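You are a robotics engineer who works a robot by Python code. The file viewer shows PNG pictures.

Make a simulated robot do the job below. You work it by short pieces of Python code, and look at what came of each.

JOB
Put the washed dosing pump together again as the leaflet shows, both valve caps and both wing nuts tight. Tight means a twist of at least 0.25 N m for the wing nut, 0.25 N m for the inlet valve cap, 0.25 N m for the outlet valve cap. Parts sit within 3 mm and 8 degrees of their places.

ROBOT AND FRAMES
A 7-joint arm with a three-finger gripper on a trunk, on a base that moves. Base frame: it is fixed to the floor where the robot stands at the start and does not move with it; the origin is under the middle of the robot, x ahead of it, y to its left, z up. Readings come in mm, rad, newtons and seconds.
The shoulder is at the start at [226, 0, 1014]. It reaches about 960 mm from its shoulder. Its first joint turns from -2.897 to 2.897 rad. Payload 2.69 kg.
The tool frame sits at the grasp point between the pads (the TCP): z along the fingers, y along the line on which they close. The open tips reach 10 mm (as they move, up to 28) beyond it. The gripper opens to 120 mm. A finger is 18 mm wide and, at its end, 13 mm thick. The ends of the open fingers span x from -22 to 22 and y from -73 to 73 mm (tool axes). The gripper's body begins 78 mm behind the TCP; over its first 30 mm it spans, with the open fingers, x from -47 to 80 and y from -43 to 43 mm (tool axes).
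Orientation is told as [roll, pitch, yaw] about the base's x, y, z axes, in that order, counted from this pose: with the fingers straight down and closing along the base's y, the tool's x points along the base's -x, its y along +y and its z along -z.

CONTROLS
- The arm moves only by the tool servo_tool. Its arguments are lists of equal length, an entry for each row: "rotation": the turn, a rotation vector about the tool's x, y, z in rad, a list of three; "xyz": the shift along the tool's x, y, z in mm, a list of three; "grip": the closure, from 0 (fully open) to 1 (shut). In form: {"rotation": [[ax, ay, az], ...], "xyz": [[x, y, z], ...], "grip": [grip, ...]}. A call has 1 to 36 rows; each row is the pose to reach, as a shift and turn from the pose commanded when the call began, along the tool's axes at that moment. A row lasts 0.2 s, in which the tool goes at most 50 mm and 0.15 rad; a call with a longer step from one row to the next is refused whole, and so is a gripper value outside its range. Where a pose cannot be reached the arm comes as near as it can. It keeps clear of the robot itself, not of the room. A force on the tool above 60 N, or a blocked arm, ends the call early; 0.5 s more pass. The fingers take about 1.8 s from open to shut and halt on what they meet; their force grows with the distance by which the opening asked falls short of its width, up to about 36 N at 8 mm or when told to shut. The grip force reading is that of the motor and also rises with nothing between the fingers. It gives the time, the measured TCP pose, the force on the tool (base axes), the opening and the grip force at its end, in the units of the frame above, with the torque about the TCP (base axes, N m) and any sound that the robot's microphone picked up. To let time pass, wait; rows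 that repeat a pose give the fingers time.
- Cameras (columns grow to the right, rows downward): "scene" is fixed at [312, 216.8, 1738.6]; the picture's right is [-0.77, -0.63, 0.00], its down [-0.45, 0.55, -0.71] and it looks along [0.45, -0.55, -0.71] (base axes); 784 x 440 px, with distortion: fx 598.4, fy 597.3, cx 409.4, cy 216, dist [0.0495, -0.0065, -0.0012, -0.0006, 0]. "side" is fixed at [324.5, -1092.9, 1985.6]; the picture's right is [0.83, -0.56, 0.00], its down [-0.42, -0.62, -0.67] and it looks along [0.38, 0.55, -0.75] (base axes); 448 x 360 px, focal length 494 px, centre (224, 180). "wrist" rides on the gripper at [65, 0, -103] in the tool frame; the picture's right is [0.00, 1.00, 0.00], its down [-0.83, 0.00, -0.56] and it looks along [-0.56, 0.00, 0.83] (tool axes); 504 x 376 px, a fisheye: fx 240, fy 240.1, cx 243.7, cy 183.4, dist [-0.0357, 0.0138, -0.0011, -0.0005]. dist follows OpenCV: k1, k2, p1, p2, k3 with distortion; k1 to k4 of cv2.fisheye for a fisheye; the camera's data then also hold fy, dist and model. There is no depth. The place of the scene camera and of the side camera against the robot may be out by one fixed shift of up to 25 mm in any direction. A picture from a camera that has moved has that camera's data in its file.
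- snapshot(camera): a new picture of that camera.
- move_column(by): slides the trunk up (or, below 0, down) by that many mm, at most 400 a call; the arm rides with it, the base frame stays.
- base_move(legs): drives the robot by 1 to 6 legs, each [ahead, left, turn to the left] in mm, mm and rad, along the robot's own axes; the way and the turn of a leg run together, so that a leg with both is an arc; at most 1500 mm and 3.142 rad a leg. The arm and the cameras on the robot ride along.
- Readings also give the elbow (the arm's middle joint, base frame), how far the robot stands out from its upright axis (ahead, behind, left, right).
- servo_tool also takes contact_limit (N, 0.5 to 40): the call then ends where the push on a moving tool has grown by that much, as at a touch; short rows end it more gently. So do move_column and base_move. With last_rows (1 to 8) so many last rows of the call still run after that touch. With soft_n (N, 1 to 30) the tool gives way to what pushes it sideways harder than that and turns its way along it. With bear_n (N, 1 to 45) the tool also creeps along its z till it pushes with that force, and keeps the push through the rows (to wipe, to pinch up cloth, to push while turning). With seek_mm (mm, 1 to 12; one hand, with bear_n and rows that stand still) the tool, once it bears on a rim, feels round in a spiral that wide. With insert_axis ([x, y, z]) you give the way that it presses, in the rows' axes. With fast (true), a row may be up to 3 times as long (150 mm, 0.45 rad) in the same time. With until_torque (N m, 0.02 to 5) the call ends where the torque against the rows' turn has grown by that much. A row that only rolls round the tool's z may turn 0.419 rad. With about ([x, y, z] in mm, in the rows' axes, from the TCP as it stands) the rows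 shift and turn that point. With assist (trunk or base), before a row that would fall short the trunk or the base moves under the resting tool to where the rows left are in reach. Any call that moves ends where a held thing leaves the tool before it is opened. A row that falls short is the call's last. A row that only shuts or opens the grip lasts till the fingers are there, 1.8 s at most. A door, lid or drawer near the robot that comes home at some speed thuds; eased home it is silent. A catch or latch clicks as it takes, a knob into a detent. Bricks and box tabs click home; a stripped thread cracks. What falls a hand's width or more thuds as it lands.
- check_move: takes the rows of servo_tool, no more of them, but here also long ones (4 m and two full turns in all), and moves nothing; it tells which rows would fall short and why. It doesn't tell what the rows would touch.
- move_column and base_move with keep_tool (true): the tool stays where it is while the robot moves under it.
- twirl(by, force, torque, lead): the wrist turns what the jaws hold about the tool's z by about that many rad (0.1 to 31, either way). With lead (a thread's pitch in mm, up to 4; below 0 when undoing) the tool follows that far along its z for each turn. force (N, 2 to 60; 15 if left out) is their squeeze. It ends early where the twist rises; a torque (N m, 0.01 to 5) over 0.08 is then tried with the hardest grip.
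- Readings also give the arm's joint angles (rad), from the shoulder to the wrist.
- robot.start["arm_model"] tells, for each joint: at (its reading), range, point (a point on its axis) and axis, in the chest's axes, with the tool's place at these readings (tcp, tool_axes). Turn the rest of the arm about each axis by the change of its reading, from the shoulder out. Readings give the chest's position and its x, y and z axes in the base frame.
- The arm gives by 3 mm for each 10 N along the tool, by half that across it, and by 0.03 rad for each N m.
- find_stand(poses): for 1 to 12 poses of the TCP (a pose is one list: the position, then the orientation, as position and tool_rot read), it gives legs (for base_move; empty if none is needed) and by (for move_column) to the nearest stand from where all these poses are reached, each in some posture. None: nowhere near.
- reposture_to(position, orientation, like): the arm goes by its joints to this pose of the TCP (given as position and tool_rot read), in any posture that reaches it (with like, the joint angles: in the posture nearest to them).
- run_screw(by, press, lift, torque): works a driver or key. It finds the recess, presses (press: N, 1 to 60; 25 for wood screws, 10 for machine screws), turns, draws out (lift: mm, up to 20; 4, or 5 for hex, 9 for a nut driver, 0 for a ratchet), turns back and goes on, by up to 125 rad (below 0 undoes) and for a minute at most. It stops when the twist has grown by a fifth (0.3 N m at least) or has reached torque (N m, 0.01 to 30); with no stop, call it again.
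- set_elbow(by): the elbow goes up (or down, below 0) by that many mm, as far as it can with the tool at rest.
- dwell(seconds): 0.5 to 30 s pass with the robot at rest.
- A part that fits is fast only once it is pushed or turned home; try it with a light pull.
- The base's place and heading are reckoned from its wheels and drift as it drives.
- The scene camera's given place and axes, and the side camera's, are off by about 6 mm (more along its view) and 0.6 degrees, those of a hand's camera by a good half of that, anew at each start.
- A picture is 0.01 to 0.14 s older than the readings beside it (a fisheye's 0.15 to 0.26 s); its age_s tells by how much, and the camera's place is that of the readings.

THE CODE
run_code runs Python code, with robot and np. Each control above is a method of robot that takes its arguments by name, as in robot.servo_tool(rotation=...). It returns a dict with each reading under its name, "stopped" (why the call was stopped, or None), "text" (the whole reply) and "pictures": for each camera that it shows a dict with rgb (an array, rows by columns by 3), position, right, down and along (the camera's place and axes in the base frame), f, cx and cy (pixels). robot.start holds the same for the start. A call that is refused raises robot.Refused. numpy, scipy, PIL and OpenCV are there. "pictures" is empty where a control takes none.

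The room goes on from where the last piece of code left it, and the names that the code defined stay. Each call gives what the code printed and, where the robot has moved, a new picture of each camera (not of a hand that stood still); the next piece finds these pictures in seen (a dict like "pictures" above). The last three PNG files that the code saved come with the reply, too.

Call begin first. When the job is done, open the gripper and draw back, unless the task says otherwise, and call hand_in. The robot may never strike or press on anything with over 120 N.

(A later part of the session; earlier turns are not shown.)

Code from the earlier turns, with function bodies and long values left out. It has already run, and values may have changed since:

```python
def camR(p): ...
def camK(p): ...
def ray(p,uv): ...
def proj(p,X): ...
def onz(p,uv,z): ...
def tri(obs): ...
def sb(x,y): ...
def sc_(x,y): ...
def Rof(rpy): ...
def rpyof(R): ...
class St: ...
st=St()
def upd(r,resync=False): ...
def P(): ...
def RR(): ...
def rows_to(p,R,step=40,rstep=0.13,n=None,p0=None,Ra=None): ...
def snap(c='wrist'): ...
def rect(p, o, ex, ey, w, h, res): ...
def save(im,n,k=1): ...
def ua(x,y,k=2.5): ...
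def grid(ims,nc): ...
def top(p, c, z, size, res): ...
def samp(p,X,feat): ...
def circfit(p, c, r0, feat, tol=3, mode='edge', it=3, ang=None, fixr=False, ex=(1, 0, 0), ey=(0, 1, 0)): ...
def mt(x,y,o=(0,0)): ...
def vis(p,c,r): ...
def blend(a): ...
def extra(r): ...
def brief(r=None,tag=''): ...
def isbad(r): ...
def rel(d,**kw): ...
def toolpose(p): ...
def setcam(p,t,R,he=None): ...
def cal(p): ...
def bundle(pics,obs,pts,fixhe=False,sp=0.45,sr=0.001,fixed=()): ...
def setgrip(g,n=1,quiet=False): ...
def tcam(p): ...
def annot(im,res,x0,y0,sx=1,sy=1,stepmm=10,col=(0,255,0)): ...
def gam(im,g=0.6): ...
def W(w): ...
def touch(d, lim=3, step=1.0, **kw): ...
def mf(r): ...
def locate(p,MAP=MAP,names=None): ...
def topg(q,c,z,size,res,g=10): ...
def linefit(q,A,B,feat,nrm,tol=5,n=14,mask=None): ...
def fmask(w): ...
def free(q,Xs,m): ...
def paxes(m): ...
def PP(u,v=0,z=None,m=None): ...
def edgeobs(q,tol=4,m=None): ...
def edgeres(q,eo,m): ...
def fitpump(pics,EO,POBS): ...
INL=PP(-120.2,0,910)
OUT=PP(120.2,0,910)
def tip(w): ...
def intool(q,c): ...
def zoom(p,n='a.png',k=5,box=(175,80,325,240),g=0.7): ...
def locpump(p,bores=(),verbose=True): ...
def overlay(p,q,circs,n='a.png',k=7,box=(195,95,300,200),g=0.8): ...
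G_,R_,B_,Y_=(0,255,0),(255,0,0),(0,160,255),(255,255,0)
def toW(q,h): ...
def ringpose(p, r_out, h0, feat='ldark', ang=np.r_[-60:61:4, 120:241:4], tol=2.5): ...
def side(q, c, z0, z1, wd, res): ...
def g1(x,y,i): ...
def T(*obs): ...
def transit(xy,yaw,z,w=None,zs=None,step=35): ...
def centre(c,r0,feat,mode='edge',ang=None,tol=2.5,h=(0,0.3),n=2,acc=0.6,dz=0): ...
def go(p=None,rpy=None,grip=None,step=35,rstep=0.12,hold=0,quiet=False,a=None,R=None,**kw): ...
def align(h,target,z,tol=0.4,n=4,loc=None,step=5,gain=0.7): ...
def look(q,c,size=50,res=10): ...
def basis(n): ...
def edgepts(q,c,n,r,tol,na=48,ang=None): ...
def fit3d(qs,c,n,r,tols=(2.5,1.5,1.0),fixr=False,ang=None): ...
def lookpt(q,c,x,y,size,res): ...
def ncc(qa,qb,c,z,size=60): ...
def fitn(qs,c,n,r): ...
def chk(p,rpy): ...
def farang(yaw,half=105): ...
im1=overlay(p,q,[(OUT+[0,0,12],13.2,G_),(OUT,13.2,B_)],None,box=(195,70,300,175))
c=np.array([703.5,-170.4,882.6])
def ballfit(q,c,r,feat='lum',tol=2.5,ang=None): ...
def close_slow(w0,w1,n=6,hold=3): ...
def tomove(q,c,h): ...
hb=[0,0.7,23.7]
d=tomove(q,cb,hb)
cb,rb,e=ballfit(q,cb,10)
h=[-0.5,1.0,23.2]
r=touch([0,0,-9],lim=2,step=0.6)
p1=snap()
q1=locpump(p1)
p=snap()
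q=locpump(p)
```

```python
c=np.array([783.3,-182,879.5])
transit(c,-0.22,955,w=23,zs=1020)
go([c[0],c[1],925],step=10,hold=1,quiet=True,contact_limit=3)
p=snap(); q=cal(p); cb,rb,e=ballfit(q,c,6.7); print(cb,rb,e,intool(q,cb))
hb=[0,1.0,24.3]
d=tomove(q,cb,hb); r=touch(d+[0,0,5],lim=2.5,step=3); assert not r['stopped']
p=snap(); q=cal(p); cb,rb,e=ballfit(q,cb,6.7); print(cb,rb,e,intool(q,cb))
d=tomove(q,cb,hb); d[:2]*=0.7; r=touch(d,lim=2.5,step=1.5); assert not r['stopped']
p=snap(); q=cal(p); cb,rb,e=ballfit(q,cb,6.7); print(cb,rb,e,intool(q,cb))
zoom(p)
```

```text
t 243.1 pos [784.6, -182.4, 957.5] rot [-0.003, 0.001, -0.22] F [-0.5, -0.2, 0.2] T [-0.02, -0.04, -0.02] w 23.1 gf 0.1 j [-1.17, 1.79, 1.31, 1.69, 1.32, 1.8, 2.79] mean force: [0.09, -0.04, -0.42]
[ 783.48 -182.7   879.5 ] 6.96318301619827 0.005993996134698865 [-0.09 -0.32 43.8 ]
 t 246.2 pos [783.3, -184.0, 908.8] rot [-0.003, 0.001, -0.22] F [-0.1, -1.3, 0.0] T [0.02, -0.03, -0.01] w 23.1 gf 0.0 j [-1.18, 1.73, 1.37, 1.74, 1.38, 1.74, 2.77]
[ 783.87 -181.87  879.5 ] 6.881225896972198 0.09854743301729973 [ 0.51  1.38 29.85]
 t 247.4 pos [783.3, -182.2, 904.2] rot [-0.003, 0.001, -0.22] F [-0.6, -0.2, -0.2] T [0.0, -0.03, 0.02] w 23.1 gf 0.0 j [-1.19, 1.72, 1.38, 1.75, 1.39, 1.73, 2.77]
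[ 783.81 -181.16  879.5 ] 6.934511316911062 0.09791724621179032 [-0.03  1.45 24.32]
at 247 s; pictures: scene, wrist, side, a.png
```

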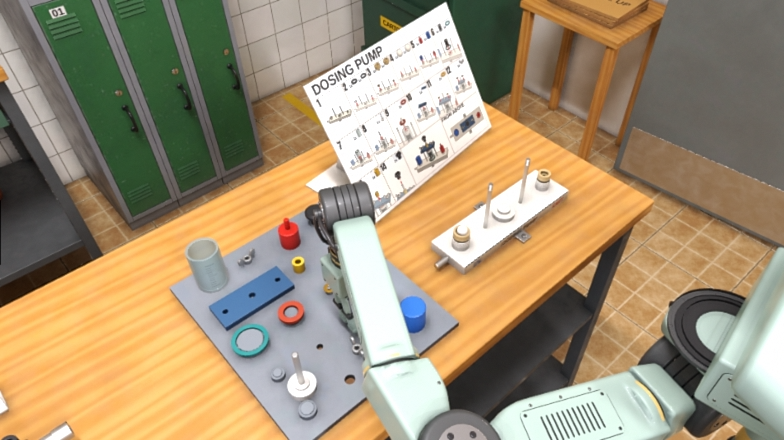

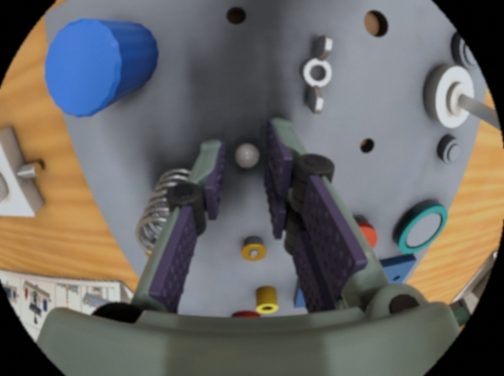

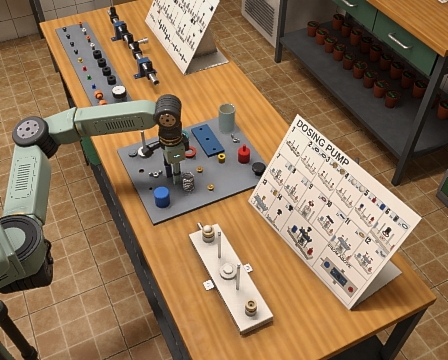

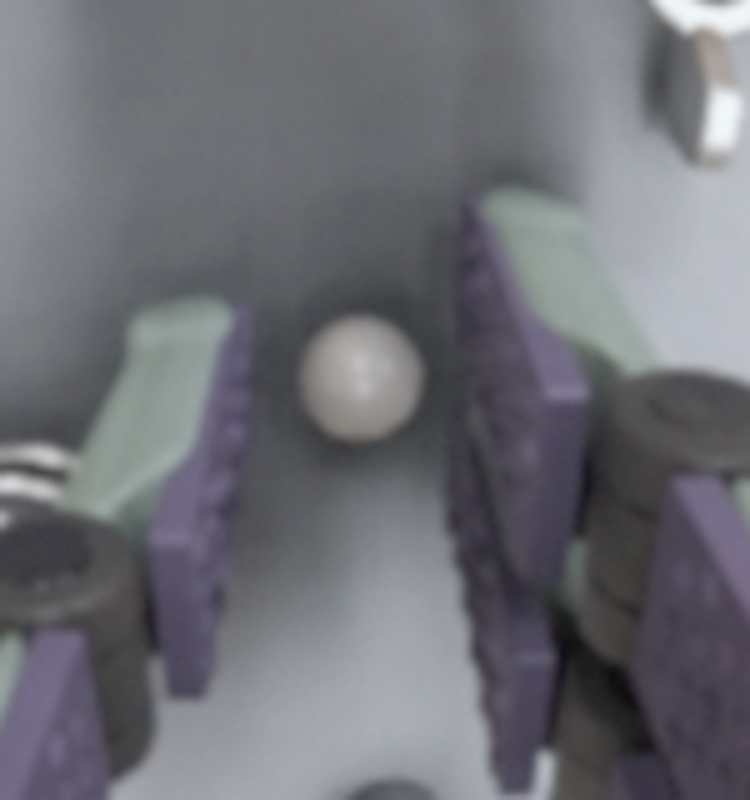

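```python
rel([0,0,-1.0],hold=1,quiet=True)
r=setgrip(W(8.8),4)
p1=snap()
r=rel([0,0,15],step=3,hold=2)
p=snap(); print(ballfit(tcam(p),[0,1.2,24],7))
save(np.hstack([zoom(p1,None),zoom(p,None)]),'a.png',4)
```

```text
t 249.6 pos [783.6, -181.9, 902.1] rot [-0.003, 0.001, -0.22] F [-0.3, 1.1, -0.6] T [-0.01, 0.04, 0.0] w 13.1 gf 13.1 j [-1.19, 1.72, 1.38, 1.75, 1.39, 1.73, 2.77] mean force: [-0.07, -0.06, -0.19]
 t 251.2 pos [783.0, -182.1, 918.5] rot [-0.003, 0.0, -0.22] F [-0.1, 0.3, 0.8] T [-0.03, 0.0, 0.0] w 13.1 gf 13.3 j [-1.18, 1.74, 1.36, 1.74, 1.37, 1.75, 2.77] mean force: [0.01, 0.12, 0.11]
(array([-2.18,  0.99, 24.  ]), np.float64(7.024519110944617), 0.19614598553956375)
at 251 s; pictures: scene, wrist, side, a.png
```

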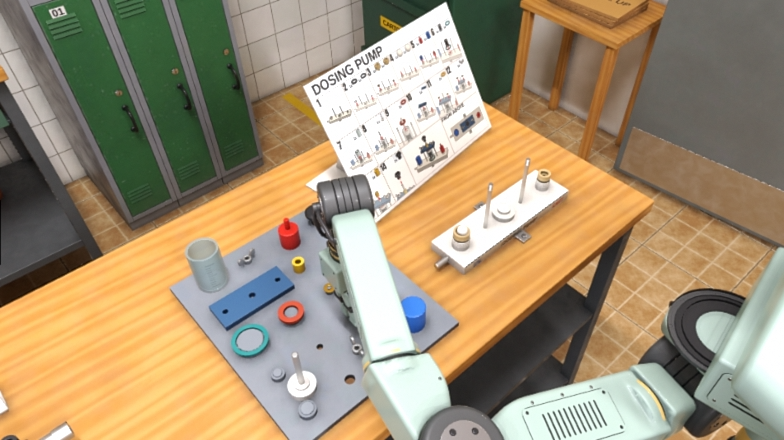

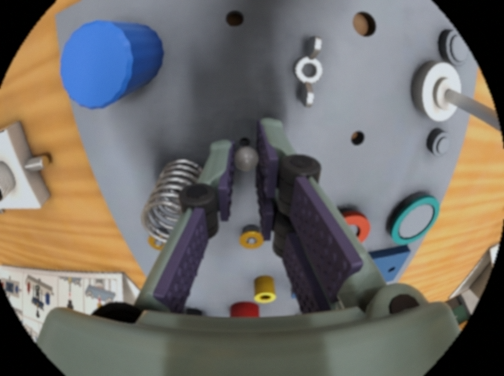

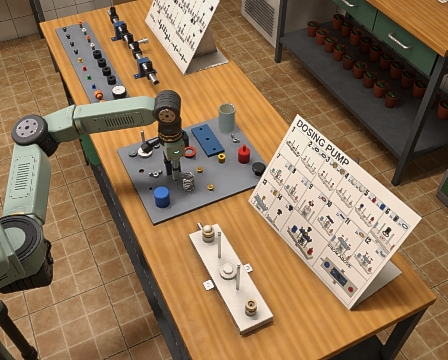

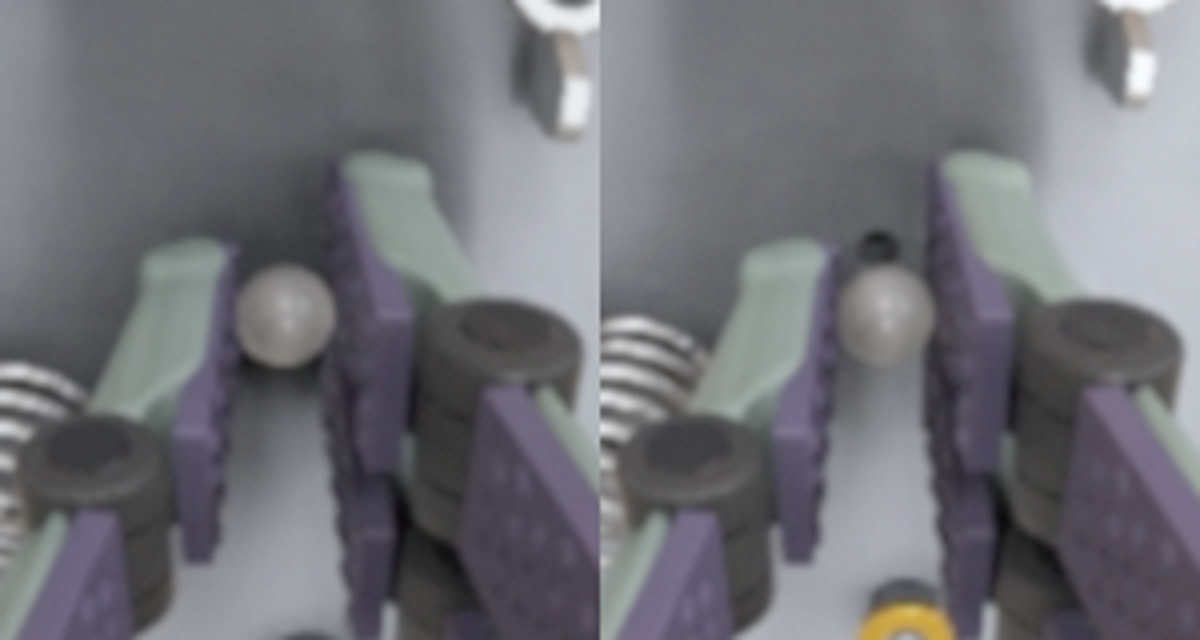

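```python
go([783,-182,1020],step=20,quiet=True)
go([770,-400,1060],[0,0,-0.146],step=30,quiet=True)
transit(OUT,-0.146,965,zs=1060,step=30)
h=[-1.7,1.0,23]
p,q=align(h,OUT,955,tol=0.5)
r=touch([0,0,-9],lim=2,step=0.6)
p1=snap(); q1=locpump(p1); print(toW(q1,h)-OUT)
assert 947<q1['t'][2]<953 and np.hypot(*(toW(q1,h)-OUT)[:2])<1.3
rel([0,0,0.8],hold=1,quiet=True)
setgrip(W(20),4,True)
rel([0,0,20],step=5,hold=2)
p=snap(); q=locpump(p)
print(ballfit(q,[*OUT[:2],920],7))
save(np.hstack([overlay(p1,q1,[(OUT+[0,0,12],13.2,G_)],None),overlay(p,q,[(OUT+[0,0,12],13.2,G_)],None,box=(195,80,300,185))]),'a.png')
```

```text
t 258.9 pos [706.9, -661.8, 964.6] rot [0.003, 0.0, -0.145] F [0.5, 0.3, -0.7] T [0.01, 0.01, 0.01] w 13.1 gf 13.3 j [-0.16, 1.92, 1.43, 1.6, 1.22, 1.69, 1.8] mean force: [0.04, -0.36, -0.27]
  align err [-0.56 -0.57 -9.73] t [ 706.95 -662.56  964.73] tilt [ 3. -0.]
  align err [-1.72  0.51  1.17] t [ 708.14 -663.62  953.83] tilt [2. 0.]
  align err [-0.2   0.17  0.54] t [ 706.59 -663.28  954.46] tilt [ 2. -1.]
 t 263.1 pos [707.9, -661.6, 949.5] rot [0.003, 0.0, -0.145] F [0.1, 0.3, 0.0] T [-0.01, 0.03, 0.0] w 13.1 gf 13.3 j [-0.16, 1.9, 1.45, 1.62, 1.24, 1.67, 1.79] stopped in row 10: the force on the tool changed by as much as was asked; the commanded pose now lies on the row's line, as far along as the tool got
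locpump: edges [22  0  7  0] bores 0 dev [-0.76 -0.65 -0.21 -0.12  0.17  0.56] res 0.08 t [ 706.76 -662.09  949.01]
[ 0.37  1.04 16.02]
 t 266.2 pos [706.5, -661.6, 968.5] rot [0.0, 0.0, -0.145] F [0.7, 0.2, 0.9] T [0.01, 0.0, 0.01] w 20.3 gf 0.1 j [-0.16, 1.92, 1.43, 1.59, 1.21, 1.7, 1.8] mean force: [-0.2, 0.12, 0.14]
locpump: edges [24  0  8  2] bores 0 dev [-0.33 -0.94  0.74  0.32 -0.01 -0.03] res 0.06 t [ 707.05 -662.64  969.75]
(array([ 710.46, -661.24,  920.  ]), np.float64(7.158926902238519), 0.10150296806204384)
at 266 s; pictures: scene, wrist, side, a.png
```

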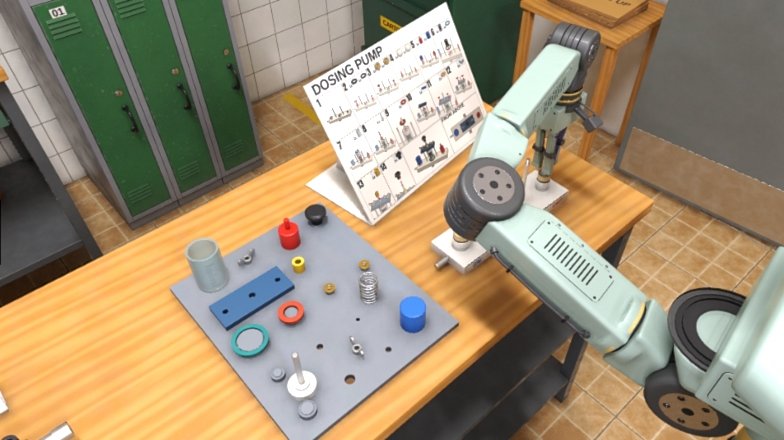

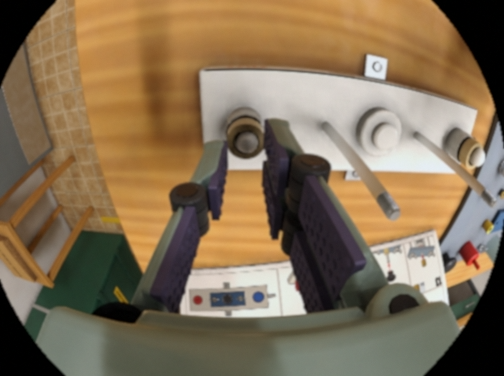

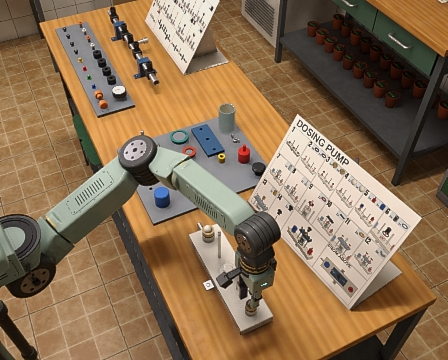

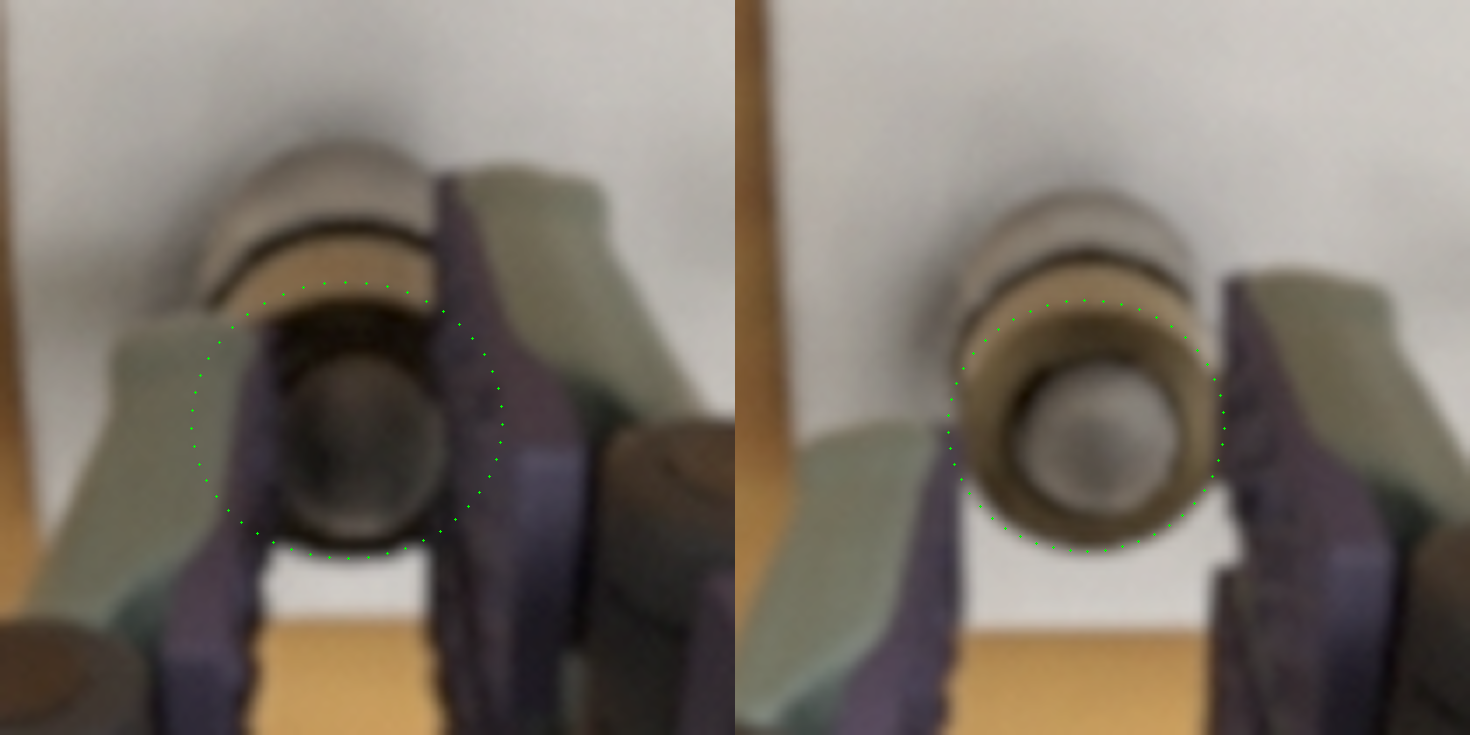

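```python
qa=q
setgrip(W(70),1,True)
BV=[]
for pp,rpy in [([OUT[0]+62,OUT[1]-9,975],[0,0,-0.146]),([OUT[0]-70,OUT[1]+10,965],[0,-0.15,-0.146])]:
    go(pp,rpy,step=20,hold=2,quiet=True); BV.append(locpump(snap()))
obs=[]
for qq in [qa]+BV:
    cb,rb,e=ballfit(qq,[709,-661.8,921.5],7,tol=2); print(cb,rb,e); obs.append((qq,proj(qq,cb)))
print(tri(obs)[0]-OUT,tri(obs)[1])
save(np.hstack([look(BV[0],OUT+[0,0,10],50,10),side(BV[1],OUT,885,935,50,10),side(BV[1],INL,885,935,50,10)]),'a.png')
```

```text
locpump: edges [41  0 12  0] bores 0 dev [-0.45 -0.62  0.02 -0.05  0.12 -0.77] res 0.07 t [ 771.2  -671.84  973.43]
locpump: edges [14  0 14  4] bores 0 dev [-0.05 -0.62 -0.94 -0.59  0.12 -0.89] res 0.08 t [ 637.9  -651.16  964.79]
[ 709.79 -661.18  921.5 ] 7.1123758062586235 0.10015489882245188
[ 708.63 -661.15  921.5 ] 6.803698546814778 0.0069861113617060155
[ 709.45 -659.08  921.5 ] 8.374515712365206 0.41265568112587436
[ 0.8   1.87 12.07] [1.2, 1.4, 1.7]
at 271 s; pictures: scene, wrist, side, a.png
```

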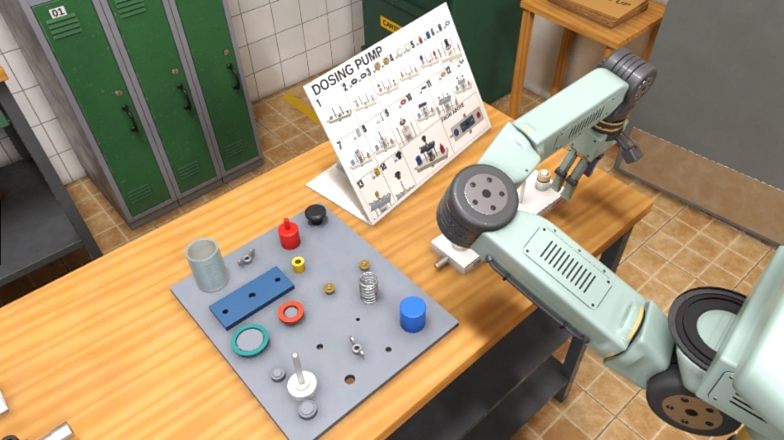

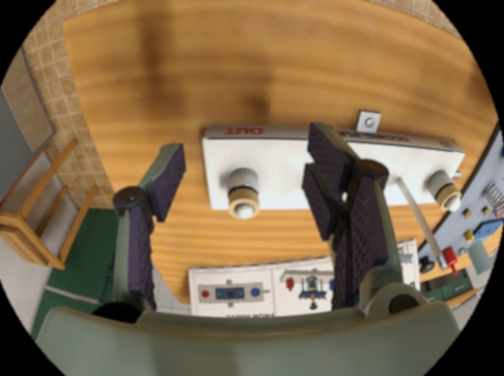

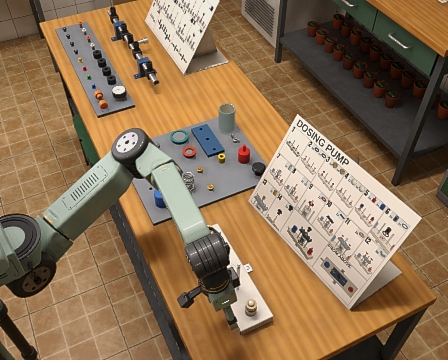

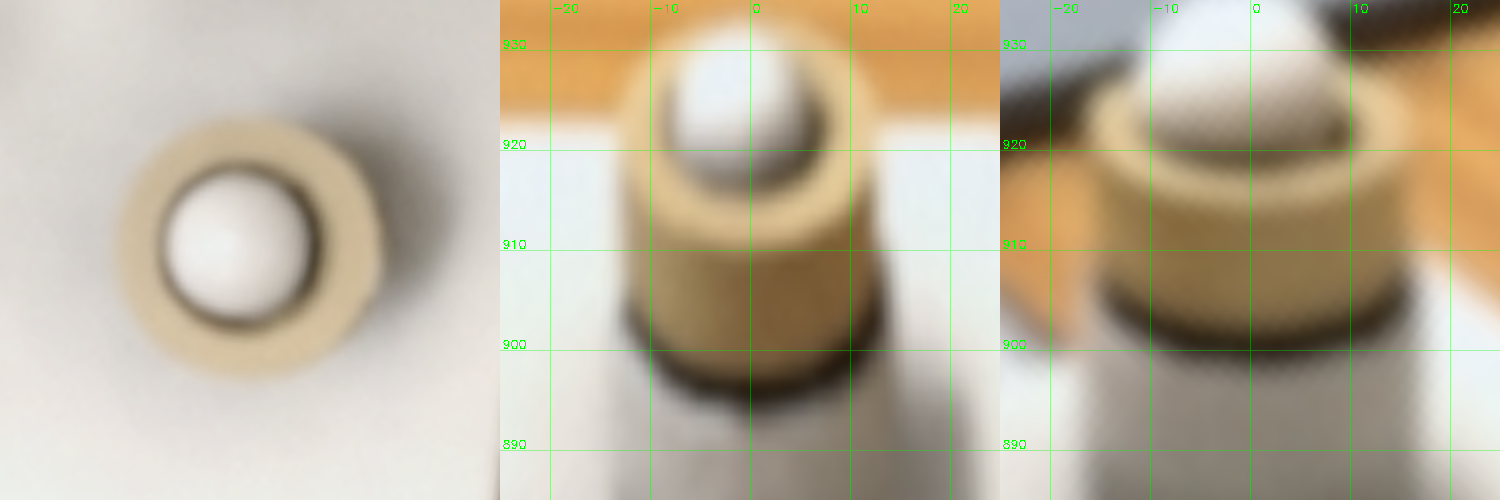

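```python
go([OUT[0]-60,OUT[1]+10,1050],[0,0,-0.146],step=20,quiet=True)
go([730,-480,1060],[0,0,1.5],quiet=True)
c=np.array([707.2,-237.7,914.4])
go([740,-300,1030],[0,0,3.0],grip=W(58),quiet=True)
transit(c,3.0,965,zs=1020)
p,q,c=centre(c,21,'blue',ang=farang(3.0),n=1)
overlay(p,q,[(c,21,G_),([c[0],c[1],872.4],21,B_)],box=(185,60,310,200),k=6)
```

```text
t 280.5 pos [707.5, -238.1, 967.2] rot [-0.002, 0.0, 3.001] F [-0.3, -0.6, 0.3] T [-0.01, 0.04, 0.01] w 58.1 gf 0.1 j [-1.29, 1.91, 1.28, 1.99, 1.14, 1.69, -0.62] mean force: [-0.01, 0.06, -0.43]
  part [ 705.22 -237.22  914.4 ] 21.97 0.2 in tool [-2.84 -0.29 52.66]
  part [ 705.36 -238.28  914.4 ] 22.12 0.11 in tool [ 0.48  0.51 52.08]
at 281 s; pictures: scene, wrist, side, a.png
```

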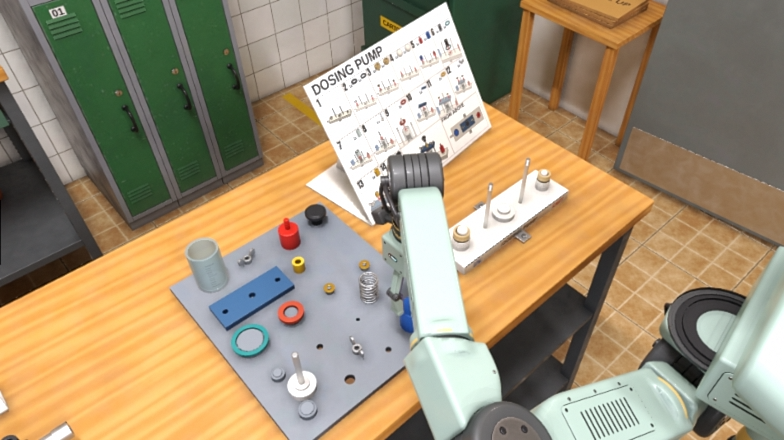

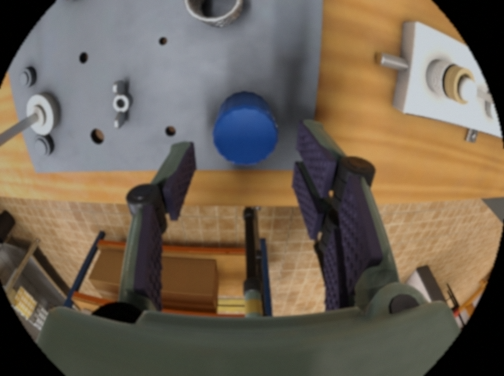

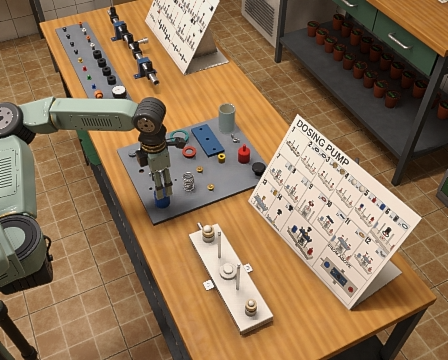

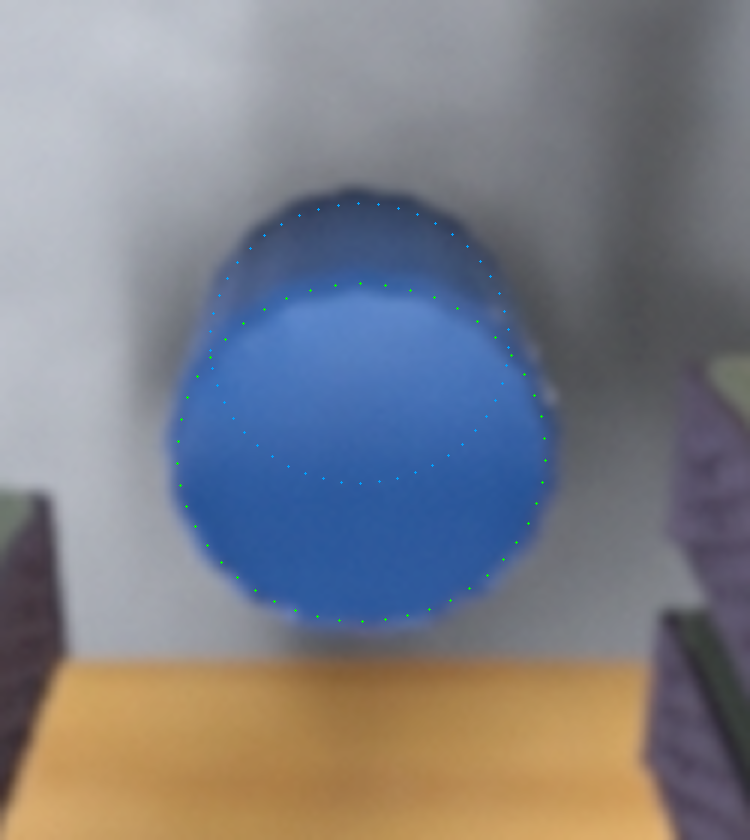

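```python
def cylfit(q,c0,zt,zb,r,feat,yaw,tol=2.5):
    # top circle on the far side, bottom circle on the near side
    a=circfit(q,[c0[0],c0[1],zt],r,feat,tol=tol,ang=np.degrees(yaw)+np.arange(-100,101,4.),fixr=True)
    b=circfit(q,[c0[0],c0[1],zb],r,feat,tol=tol,ang=np.degrees(yaw)+180+np.arange(-62,63,4.),fixr=True)
    return a,b
print(cylfit(q,c,915,872.4,22,'blue',3.0))
setgrip(W(53),1,True)
r=touch([0.6,0,921-q['t'][2]],lim=3,step=4); assert not r['stopped']
p=snap(); q=cal(p); print(cylfit(q,c,915,872.4,22,'blue',3.0),q['t'])
r=setgrip(W(37),4)
p1=snap(); q1=cal(p1); print(q1['t'])
r=rel([0,0,20],step=3,hold=2)
p=snap(); 
for pp in (p1,p): print(cylfit(tcam(pp),[0,0.5],q1['t'][2]-915,q1['t'][2]-872.4,22,'blue',np.pi))
save(np.hstack([zoom(p1,None),zoom(p,None)]),'a.png',5)
```

```text
((array([ 705.56, -238.29,  915.  ]), 22, 0.10563958767425063), (array([ 705.95, -238.15,  872.4 ]), 22, 0.19934490697720797))
 t 284.6 pos [705.7, -236.3, 920.7] rot [-0.002, 0.0, 3.001] F [0.1, 0.3, -1.2] T [0.0, -0.02, -0.01] w 53.4 gf 0.0 j [-1.3, 1.85, 1.35, 2.05, 1.23, 1.63, -0.65]
((array([ 706.24, -237.65,  915.  ]), 22, 0.20749369493076486), (array([ 707.38, -238.06,  872.4 ]), 22, 0.17975252028012534)) [ 706.42 -236.75  920.69]
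 t 286.2 pos [705.6, -236.4, 920.5] rot [-0.002, 0.0, 3.001] F [0.4, 0.2, -0.8] T [0.01, 0.02, 0.0] w 43.2 gf 21.5 j [-1.3, 1.85, 1.35, 2.05, 1.23, 1.63, -0.65] mean force: [-0.09, -0.13, 0.0]
[ 706.37 -236.85  920.49]
 t 288.1 pos [705.9, -237.0, 939.6] rot [-0.002, 0.0, 3.001] F [0.0, -0.4, -0.5] T [0.01, 0.0, 0.0] w 43.2 gf 21.0 j [-1.3, 1.87, 1.32, 2.03, 1.19, 1.66, -0.64] mean force: [-0.13, 0.13, -0.38]
((array([-1.24,  0.2 ,  5.49]), 22, 0.1863441394521388), (array([ 0.86,  0.33, 48.09]), 22, 0.19255343271170133))
((array([-1.22,  0.17,  5.49]), 22, 0.19222054481650375), (array([ 1.26,  0.4 , 48.09]), 22, 0.14962388764457302))
at 288 s; pictures: scene, wrist, side, a.png
```

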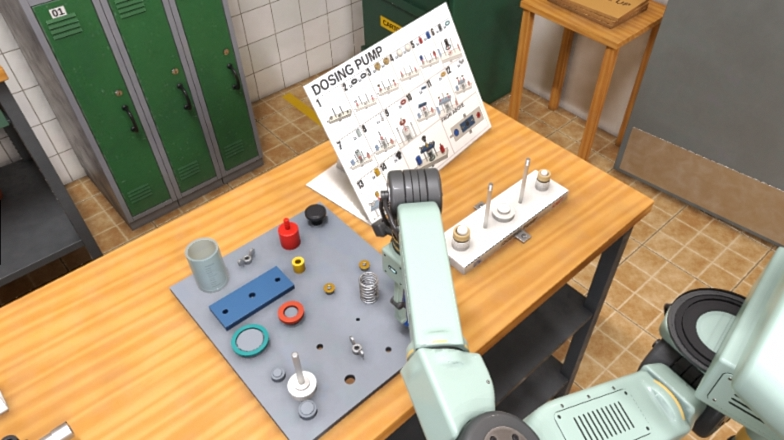

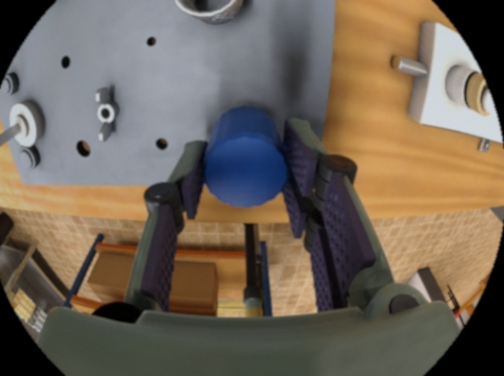

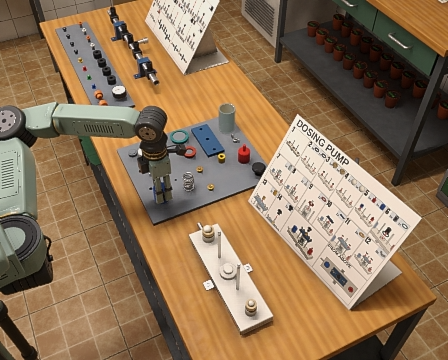

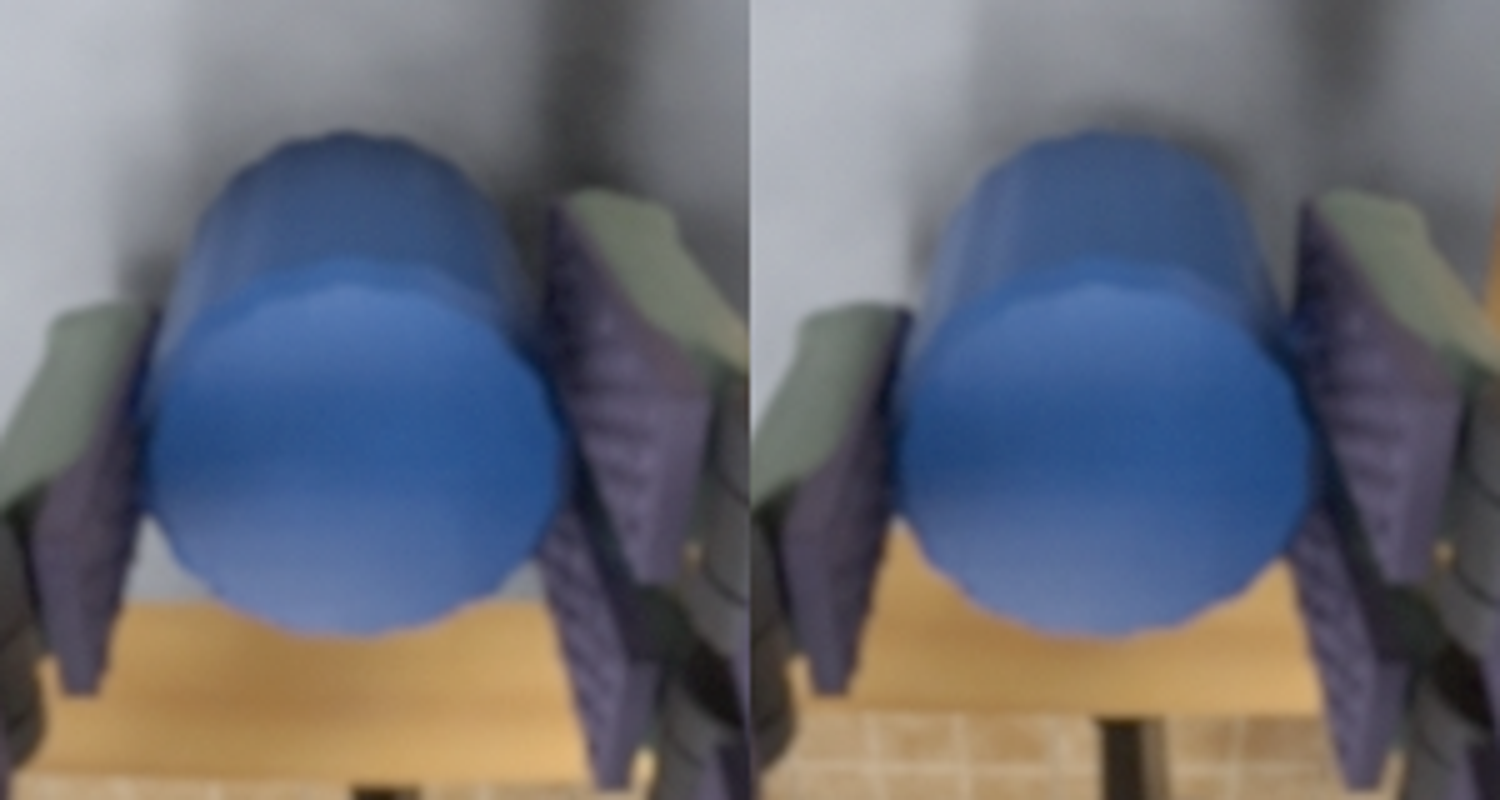

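```python
transit(INL,2.996,992,zs=1050,step=30)
h=[0.6,0.3,48.1]
p,q=align(h,INL,975,step=4)
r=touch([0,0,-18],lim=2.5,step=1.0)
p=snap(); q=locpump(p); print(toW(q,h)-INL)
if not r['stopped']:
    r=touch([0,0,-18],lim=2.5,step=0.7)
    p=snap(); q=locpump(p); print(toW(q,h)-INL)
print(cylfit(tcam(p),[0,0.5],5.5,48.1,22,'blue',np.pi))
zoom(p)
```

```text
t 292.5 pos [744.7, -423.2, 991.2] rot [0.002, 0.002, 2.994] F [0.1, -0.4, -0.4] T [0.01, 0.02, 0.02] w 43.2 gf 20.5 j [-0.8, 1.96, 1.31, 1.83, 1.13, 1.7, -0.97] mean force: [0.2, -0.07, -1.07]
  align err [ -1.15  -2.3  -14.93] t [ 743.7  -421.67  989.93] tilt [2. 2.]
  align err [ 0.24  1.07 -0.82] t [ 742.31 -425.07  975.82] tilt [1. 2.]
  align err [ 0.65  0.77 -0.48] t [ 741.91 -424.7   975.48] tilt [3. 2.]
  align err [-0.08 -0.31 -0.66] t [ 742.62 -423.65  975.66] tilt [2. 2.]
 t 299.1 pos [743.8, -425.1, 958.8] rot [0.002, 0.002, 2.994] F [-0.3, 0.5, -0.7] T [-0.01, 0.0, 0.0] w 43.2 gf 21.3 j [-0.8, 1.92, 1.36, 1.88, 1.17, 1.66, -0.99]
locpump: edges [ 0 20  0  5] bores 0 dev [-0.35 -0.07  0.17 -0.1   0.1  -0.47] res 0.06 t [ 743.19 -424.46  958.56]
[ 0.63 -0.46  0.47]
 t 301.3 pos [743.9, -424.8, 954.6] rot [0.002, 0.002, 2.994] F [-0.2, -0.8, -0.3] T [0.01, 0.01, 0.05] w 43.2 gf 21.0 j [-0.8, 1.92, 1.36, 1.89, 1.18, 1.65, -0.99] stopped in row 8: the force on the tool changed by as much as was asked; the commanded pose now lies on the row's line, as far along as the tool got
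locpump: edges [ 0 20  0  5] bores 0 dev [ 0.34  0.5  -0.06  0.24 -0.12  1.28] res 0.07 t [ 743.65 -424.56  954.58]
[ 1.09 -0.62 -3.52]
((array([-0.8 ,  0.18,  5.5 ]), 22, 0.20638117063023742), (array([ 1.15,  0.64, 48.1 ]), 22, 0.10510859428695696))
at 301 s; pictures: scene, wrist, side, a.png
```

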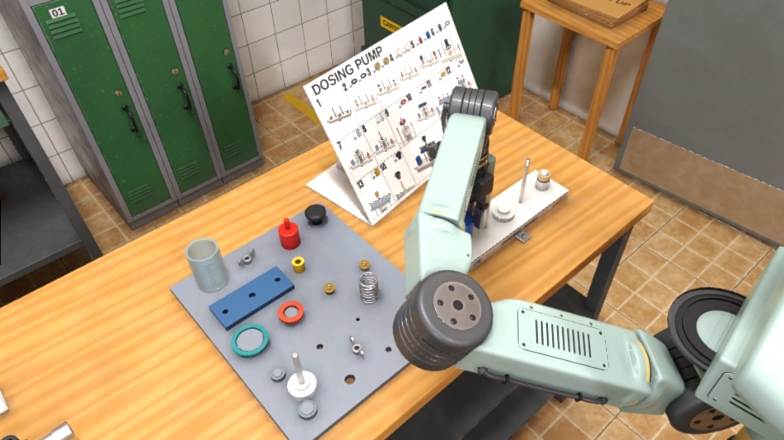

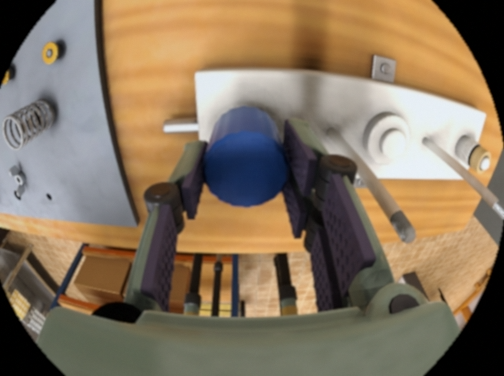

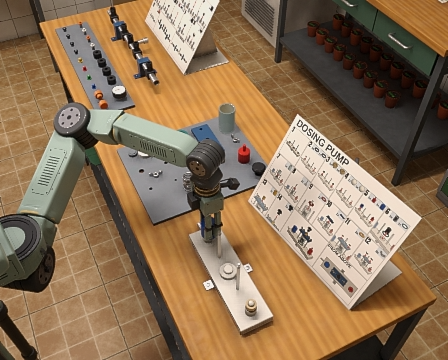

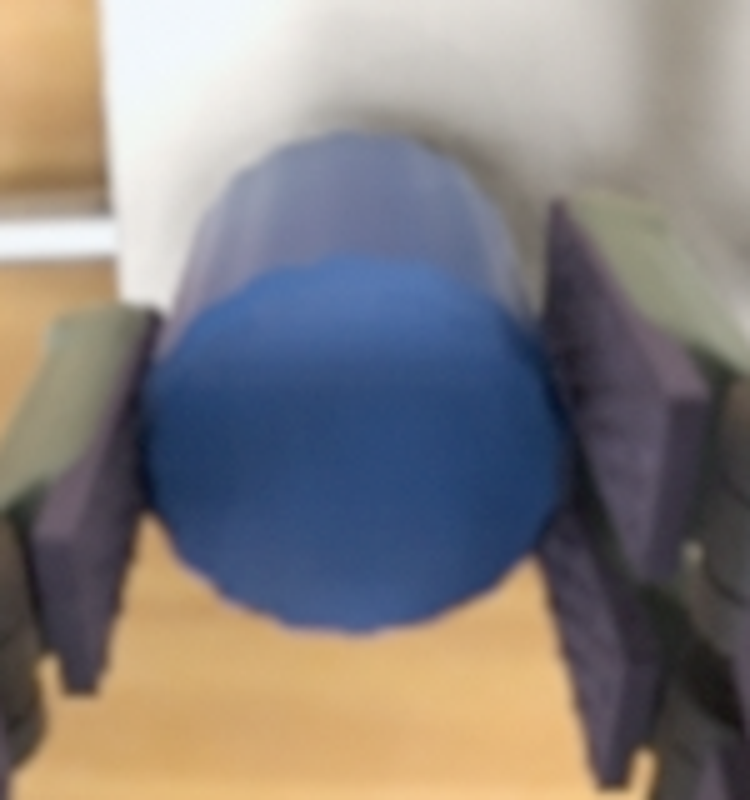

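```python
rel([-0.8,0.5,2],hold=2,quiet=True)
p,q=align(h,INL,956.8,tol=0.35)
r=touch([0,0,-12],lim=3,step=0.5)
r=rel([0,0,0],hold=3)
p=snap(); q=locpump(p); print(toW(q,h)-INL)
```

```text
align err [0.71 0.22 1.11] t [ 741.84 -424.24  955.69] tilt [1. 2.]
  align err [-0.34 -0.41  1.43] t [ 742.91 -423.54  955.37] tilt [2. 1.]
  align err [ 0.64  0.37 -1.18] t [ 741.91 -424.34  957.98] tilt [2. 2.]
  align err [-0.48 -0.28 -0.59] t [ 743.02 -423.69  957.39] tilt [2. 2.]
  align err [-0.52 -0.34 -0.57] t [ 743.06 -423.64  957.37] tilt [2. 2.]
 t 308.5 pos [742.4, -423.1, 950.8] rot [0.002, 0.002, 2.994] F [-0.1, 0.8, -0.2] T [0.0, 0.01, 0.0] w 43.2 gf 21.1 j [-0.8, 1.92, 1.37, 1.9, 1.18, 1.64, -0.99] stopped in row 16: the force on the tool changed by as much as was asked; the commanded pose now lies on the row's line, as far along as the tool got
 t 309.4 pos [742.4, -423.1, 950.8] rot [0.002, 0.002, 2.994] F [-0.4, -0.2, -0.5] T [0.0, 0.03, -0.02] w 43.2 gf 21.3 j [-0.8, 1.92, 1.37, 1.9, 1.18, 1.64, -0.99] mean force: [0.18, -0.02, -0.06]
locpump: edges [ 0 20  0  5] bores 0 dev [ 0.27 -0.21 -0.22  0.21 -0.1   1.77] res 0.01 t [ 742.31 -423.61  950.46]
[-0.22  0.4  -7.64]
at 309 s; pictures: scene, wrist, side
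```

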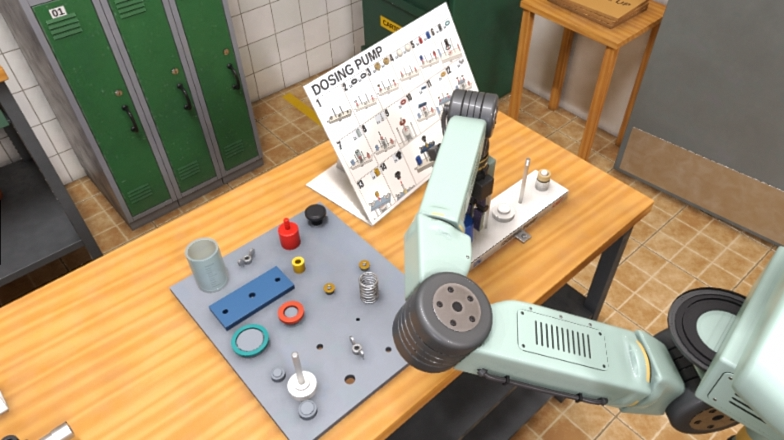

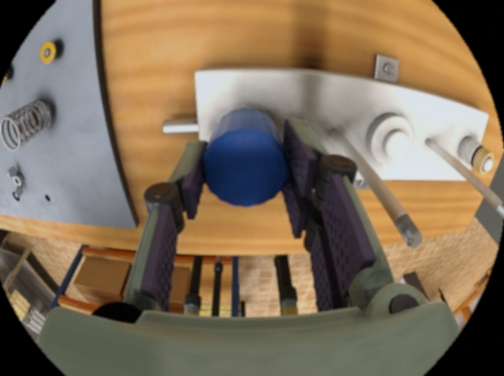

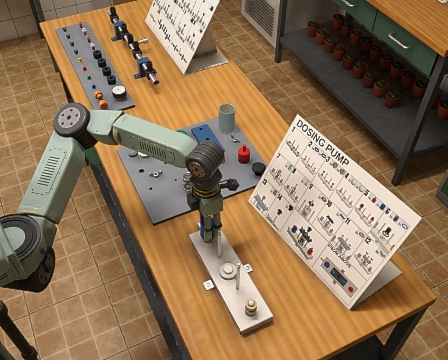

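```python
def turn(ang,step=0.08,h=None,hold=0,dz=0,**kw):
    n=int(np.ceil(abs(ang)/step)); f=np.arange(1,n+1)/n
    ro=[[0,0,float(ang*a)] for a in f]; xy=[[0,0,float(dz*a)] for a in f]; ro+=[ro[-1]]*hold; xy+=[xy[-1]]*hold
    if h is not None: kw['about']=[float(h[0]),float(h[1]),0.]
    r=upd(robot.servo_tool(rotation=ro,xyz=xy,grip=[st.grip]*len(ro),**kw)); blend(1.0); brief(r); return r
for i in range(3):
    r=turn(0.6,0.08,h,bear_n=4,until_torque=0.2)
    if isbad(r): break
p=snap(); q=locpump(p); print(toW(q,h)-INL)
```

```text
t 311.4 pos [742.5, -423.3, 949.1] rot [-0.002, -0.003, 2.397] F [-1.7, -1.5, 4.6] T [0.03, 0.01, 0.04] w 42.9 gf 20.0 j [-0.78, 1.85, 1.33, 1.89, 1.23, 1.71, -0.42]
 t 313.5 pos [742.6, -423.9, 949.7] rot [0.0, -0.003, 1.793] F [-0.2, -0.6, 3.7] T [0.01, 0.03, 0.05] w 42.9 gf 19.3 j [-0.77, 1.79, 1.28, 1.89, 1.27, 1.77, 0.16]
 t 315.5 pos [743.1, -423.9, 949.5] rot [-0.002, -0.003, 1.197] F [-0.1, -0.1, 3.4] T [0.05, 0.02, 0.06] w 42.9 gf 19.5 j [-0.75, 1.73, 1.25, 1.89, 1.31, 1.82, 0.74]
locpump: edges [14 13  0  0] bores 0 dev [ 0.08 -0.01 -0.37 -0.05  0.   19.21] res 0.16 t [ 743.58 -423.5   949.41]
[-0.    0.6  -8.69]
at 316 s; pictures: scene, wrist, side
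```

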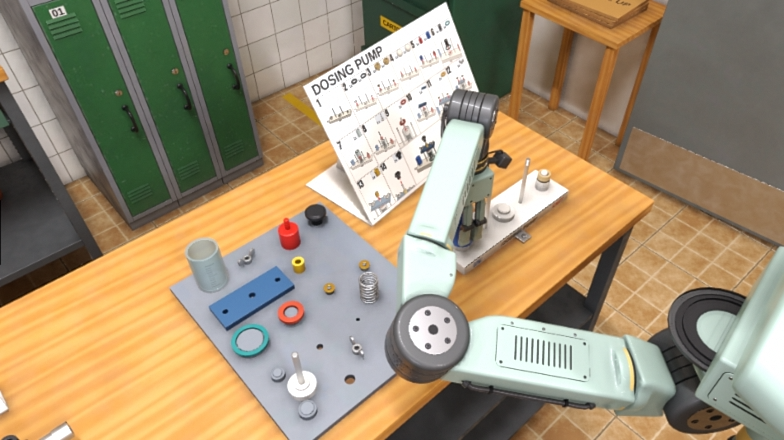

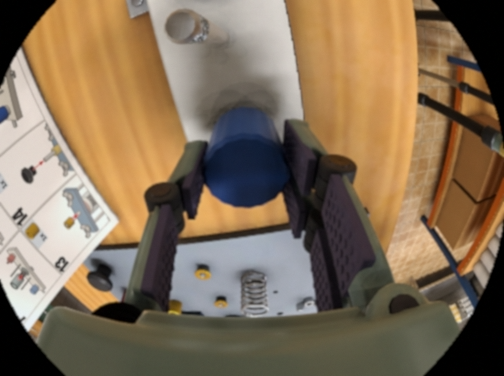

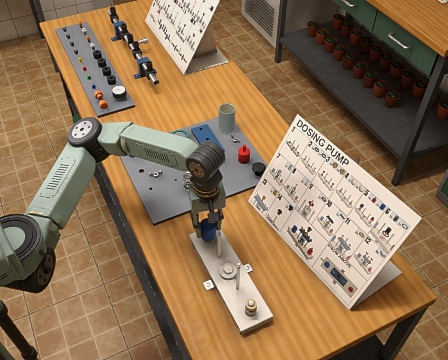

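```python
for i in range(3):
    r=turn(0.6,0.06,h,bear_n=4,until_torque=0.15)
    if isbad(r): break
r=upd(robot.dwell(seconds=0.6)); brief(r)
p=snap(); q=locpump(p); print(toW(q,h)-INL)
```

```text
t 317.9 pos [743.8, -423.0, 949.3] rot [0.0, -0.001, 0.598] F [-0.5, -1.9, 3.5] T [-0.01, 0.02, 0.01] w 42.9 gf 19.4 j [-0.73, 1.69, 1.22, 1.89, 1.34, 1.87, 1.33]
 t 320.3 pos [743.6, -424.7, 947.4] rot [0.0, 0.0, -0.003] F [0.5, 1.1, 2.3] T [-0.21, -0.07, 0.08] w 42.9 gf 19.9 j [-0.72, 1.65, 1.19, 1.89, 1.37, 1.91, 1.92]
 t 322.6 pos [743.4, -425.1, 947.2] rot [0.001, -0.002, -0.601] F [-0.8, -0.5, 2.8] T [0.04, 0.02, 0.02] w 42.9 gf 19.5 j [-0.7, 1.61, 1.16, 1.89, 1.39, 1.94, 2.51]
 t 323.2 pos [743.4, -425.1, 947.2] rot [0.001, -0.002, -0.601] F [0.1, 0.1, 3.9] T [0.01, 0.0, 0.02] w 42.9 gf 19.8 j [-0.7, 1.61, 1.16, 1.89, 1.39, 1.94, 2.51] mean force: [0.07, -0.24, 3.01]
locpump: edges [6 0 5 5] bores 0 dev [ 0.43 -1.01 -0.29  0.26 -0.2   0.29] res 0.06 t [ 744.16 -425.52  947.03]
[  0.79  -0.46 -11.07]
at 323 s; pictures: scene, wrist, side
```

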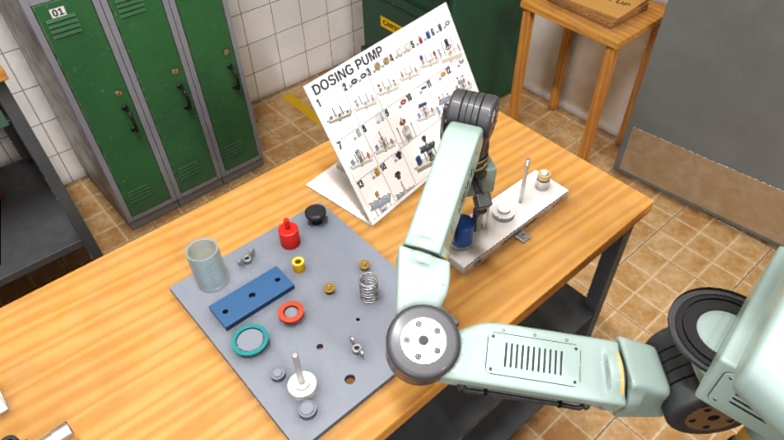

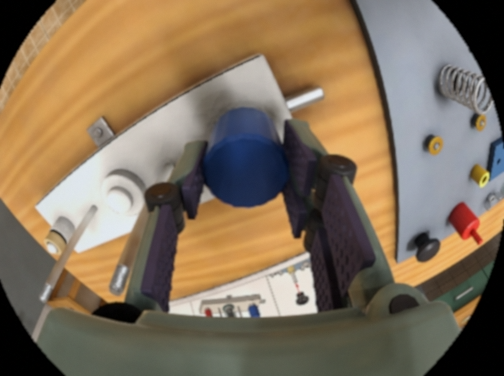

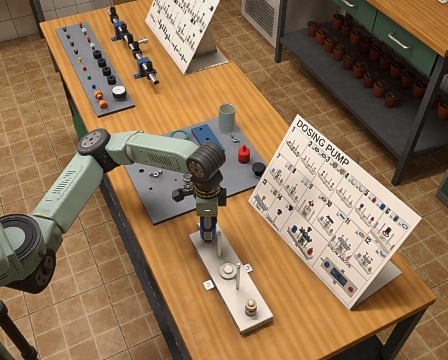

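```python
setgrip(W(53),2,True)
go([INL[0],INL[1],949],[0,0,1.42],rstep=0.14,quiet=True)
go([INL[0],INL[1],948],[0,0,2.996],rstep=0.14,hold=2,quiet=True)
r=upd(robot.set_elbow(by=80)); brief(r); print(r['elbow'])
p,q=align([0,0,30],INL,947,tol=0.5)
print(cylfit(q,INL,899+43.5,899,22.2,'blue',3.0))
r=upd(robot.twirl(by=8,force=15,torque=0.4,lead=4)); blend(1); brief(r)
```

```text
t 331.2 pos [743.1, -424.8, 949.0] rot [-0.001, -0.003, 2.992] F [-0.5, 0.0, -0.1] T [0.02, 0.02, 0.03] w 53.2 gf 0.2 j [-0.83, 2.15, 1.54, 1.89, 1.0, 1.43, -0.88]
[533.8, -131.6, 1215.2]
  align err [-0.26 -0.25 -0.91] t [ 743.54 -424.28  947.91] tilt [-1. -4.]
((array([ 740.15, -423.97,  942.5 ]), 22.2, 0.1848225653858826), (array([ 742.27, -424.8 ,  899.  ]), 22.2, 0.09962597764765668))
 t 358.8 pos [743.6, -425.1, 944.9] rot [0.008, -0.013, 1.275] F [-0.5, -0.2, 0.3] T [0.0, 0.0, 0.01] w 64.0 gf 0.0 j [-0.78, 1.87, 1.36, 1.89, 1.22, 1.68, 0.71] mean force: [0.15, -0.04, 0.19] fingers rolled: 7.994 strokes: 4
at 359 s; pictures: scene, wrist, side
```

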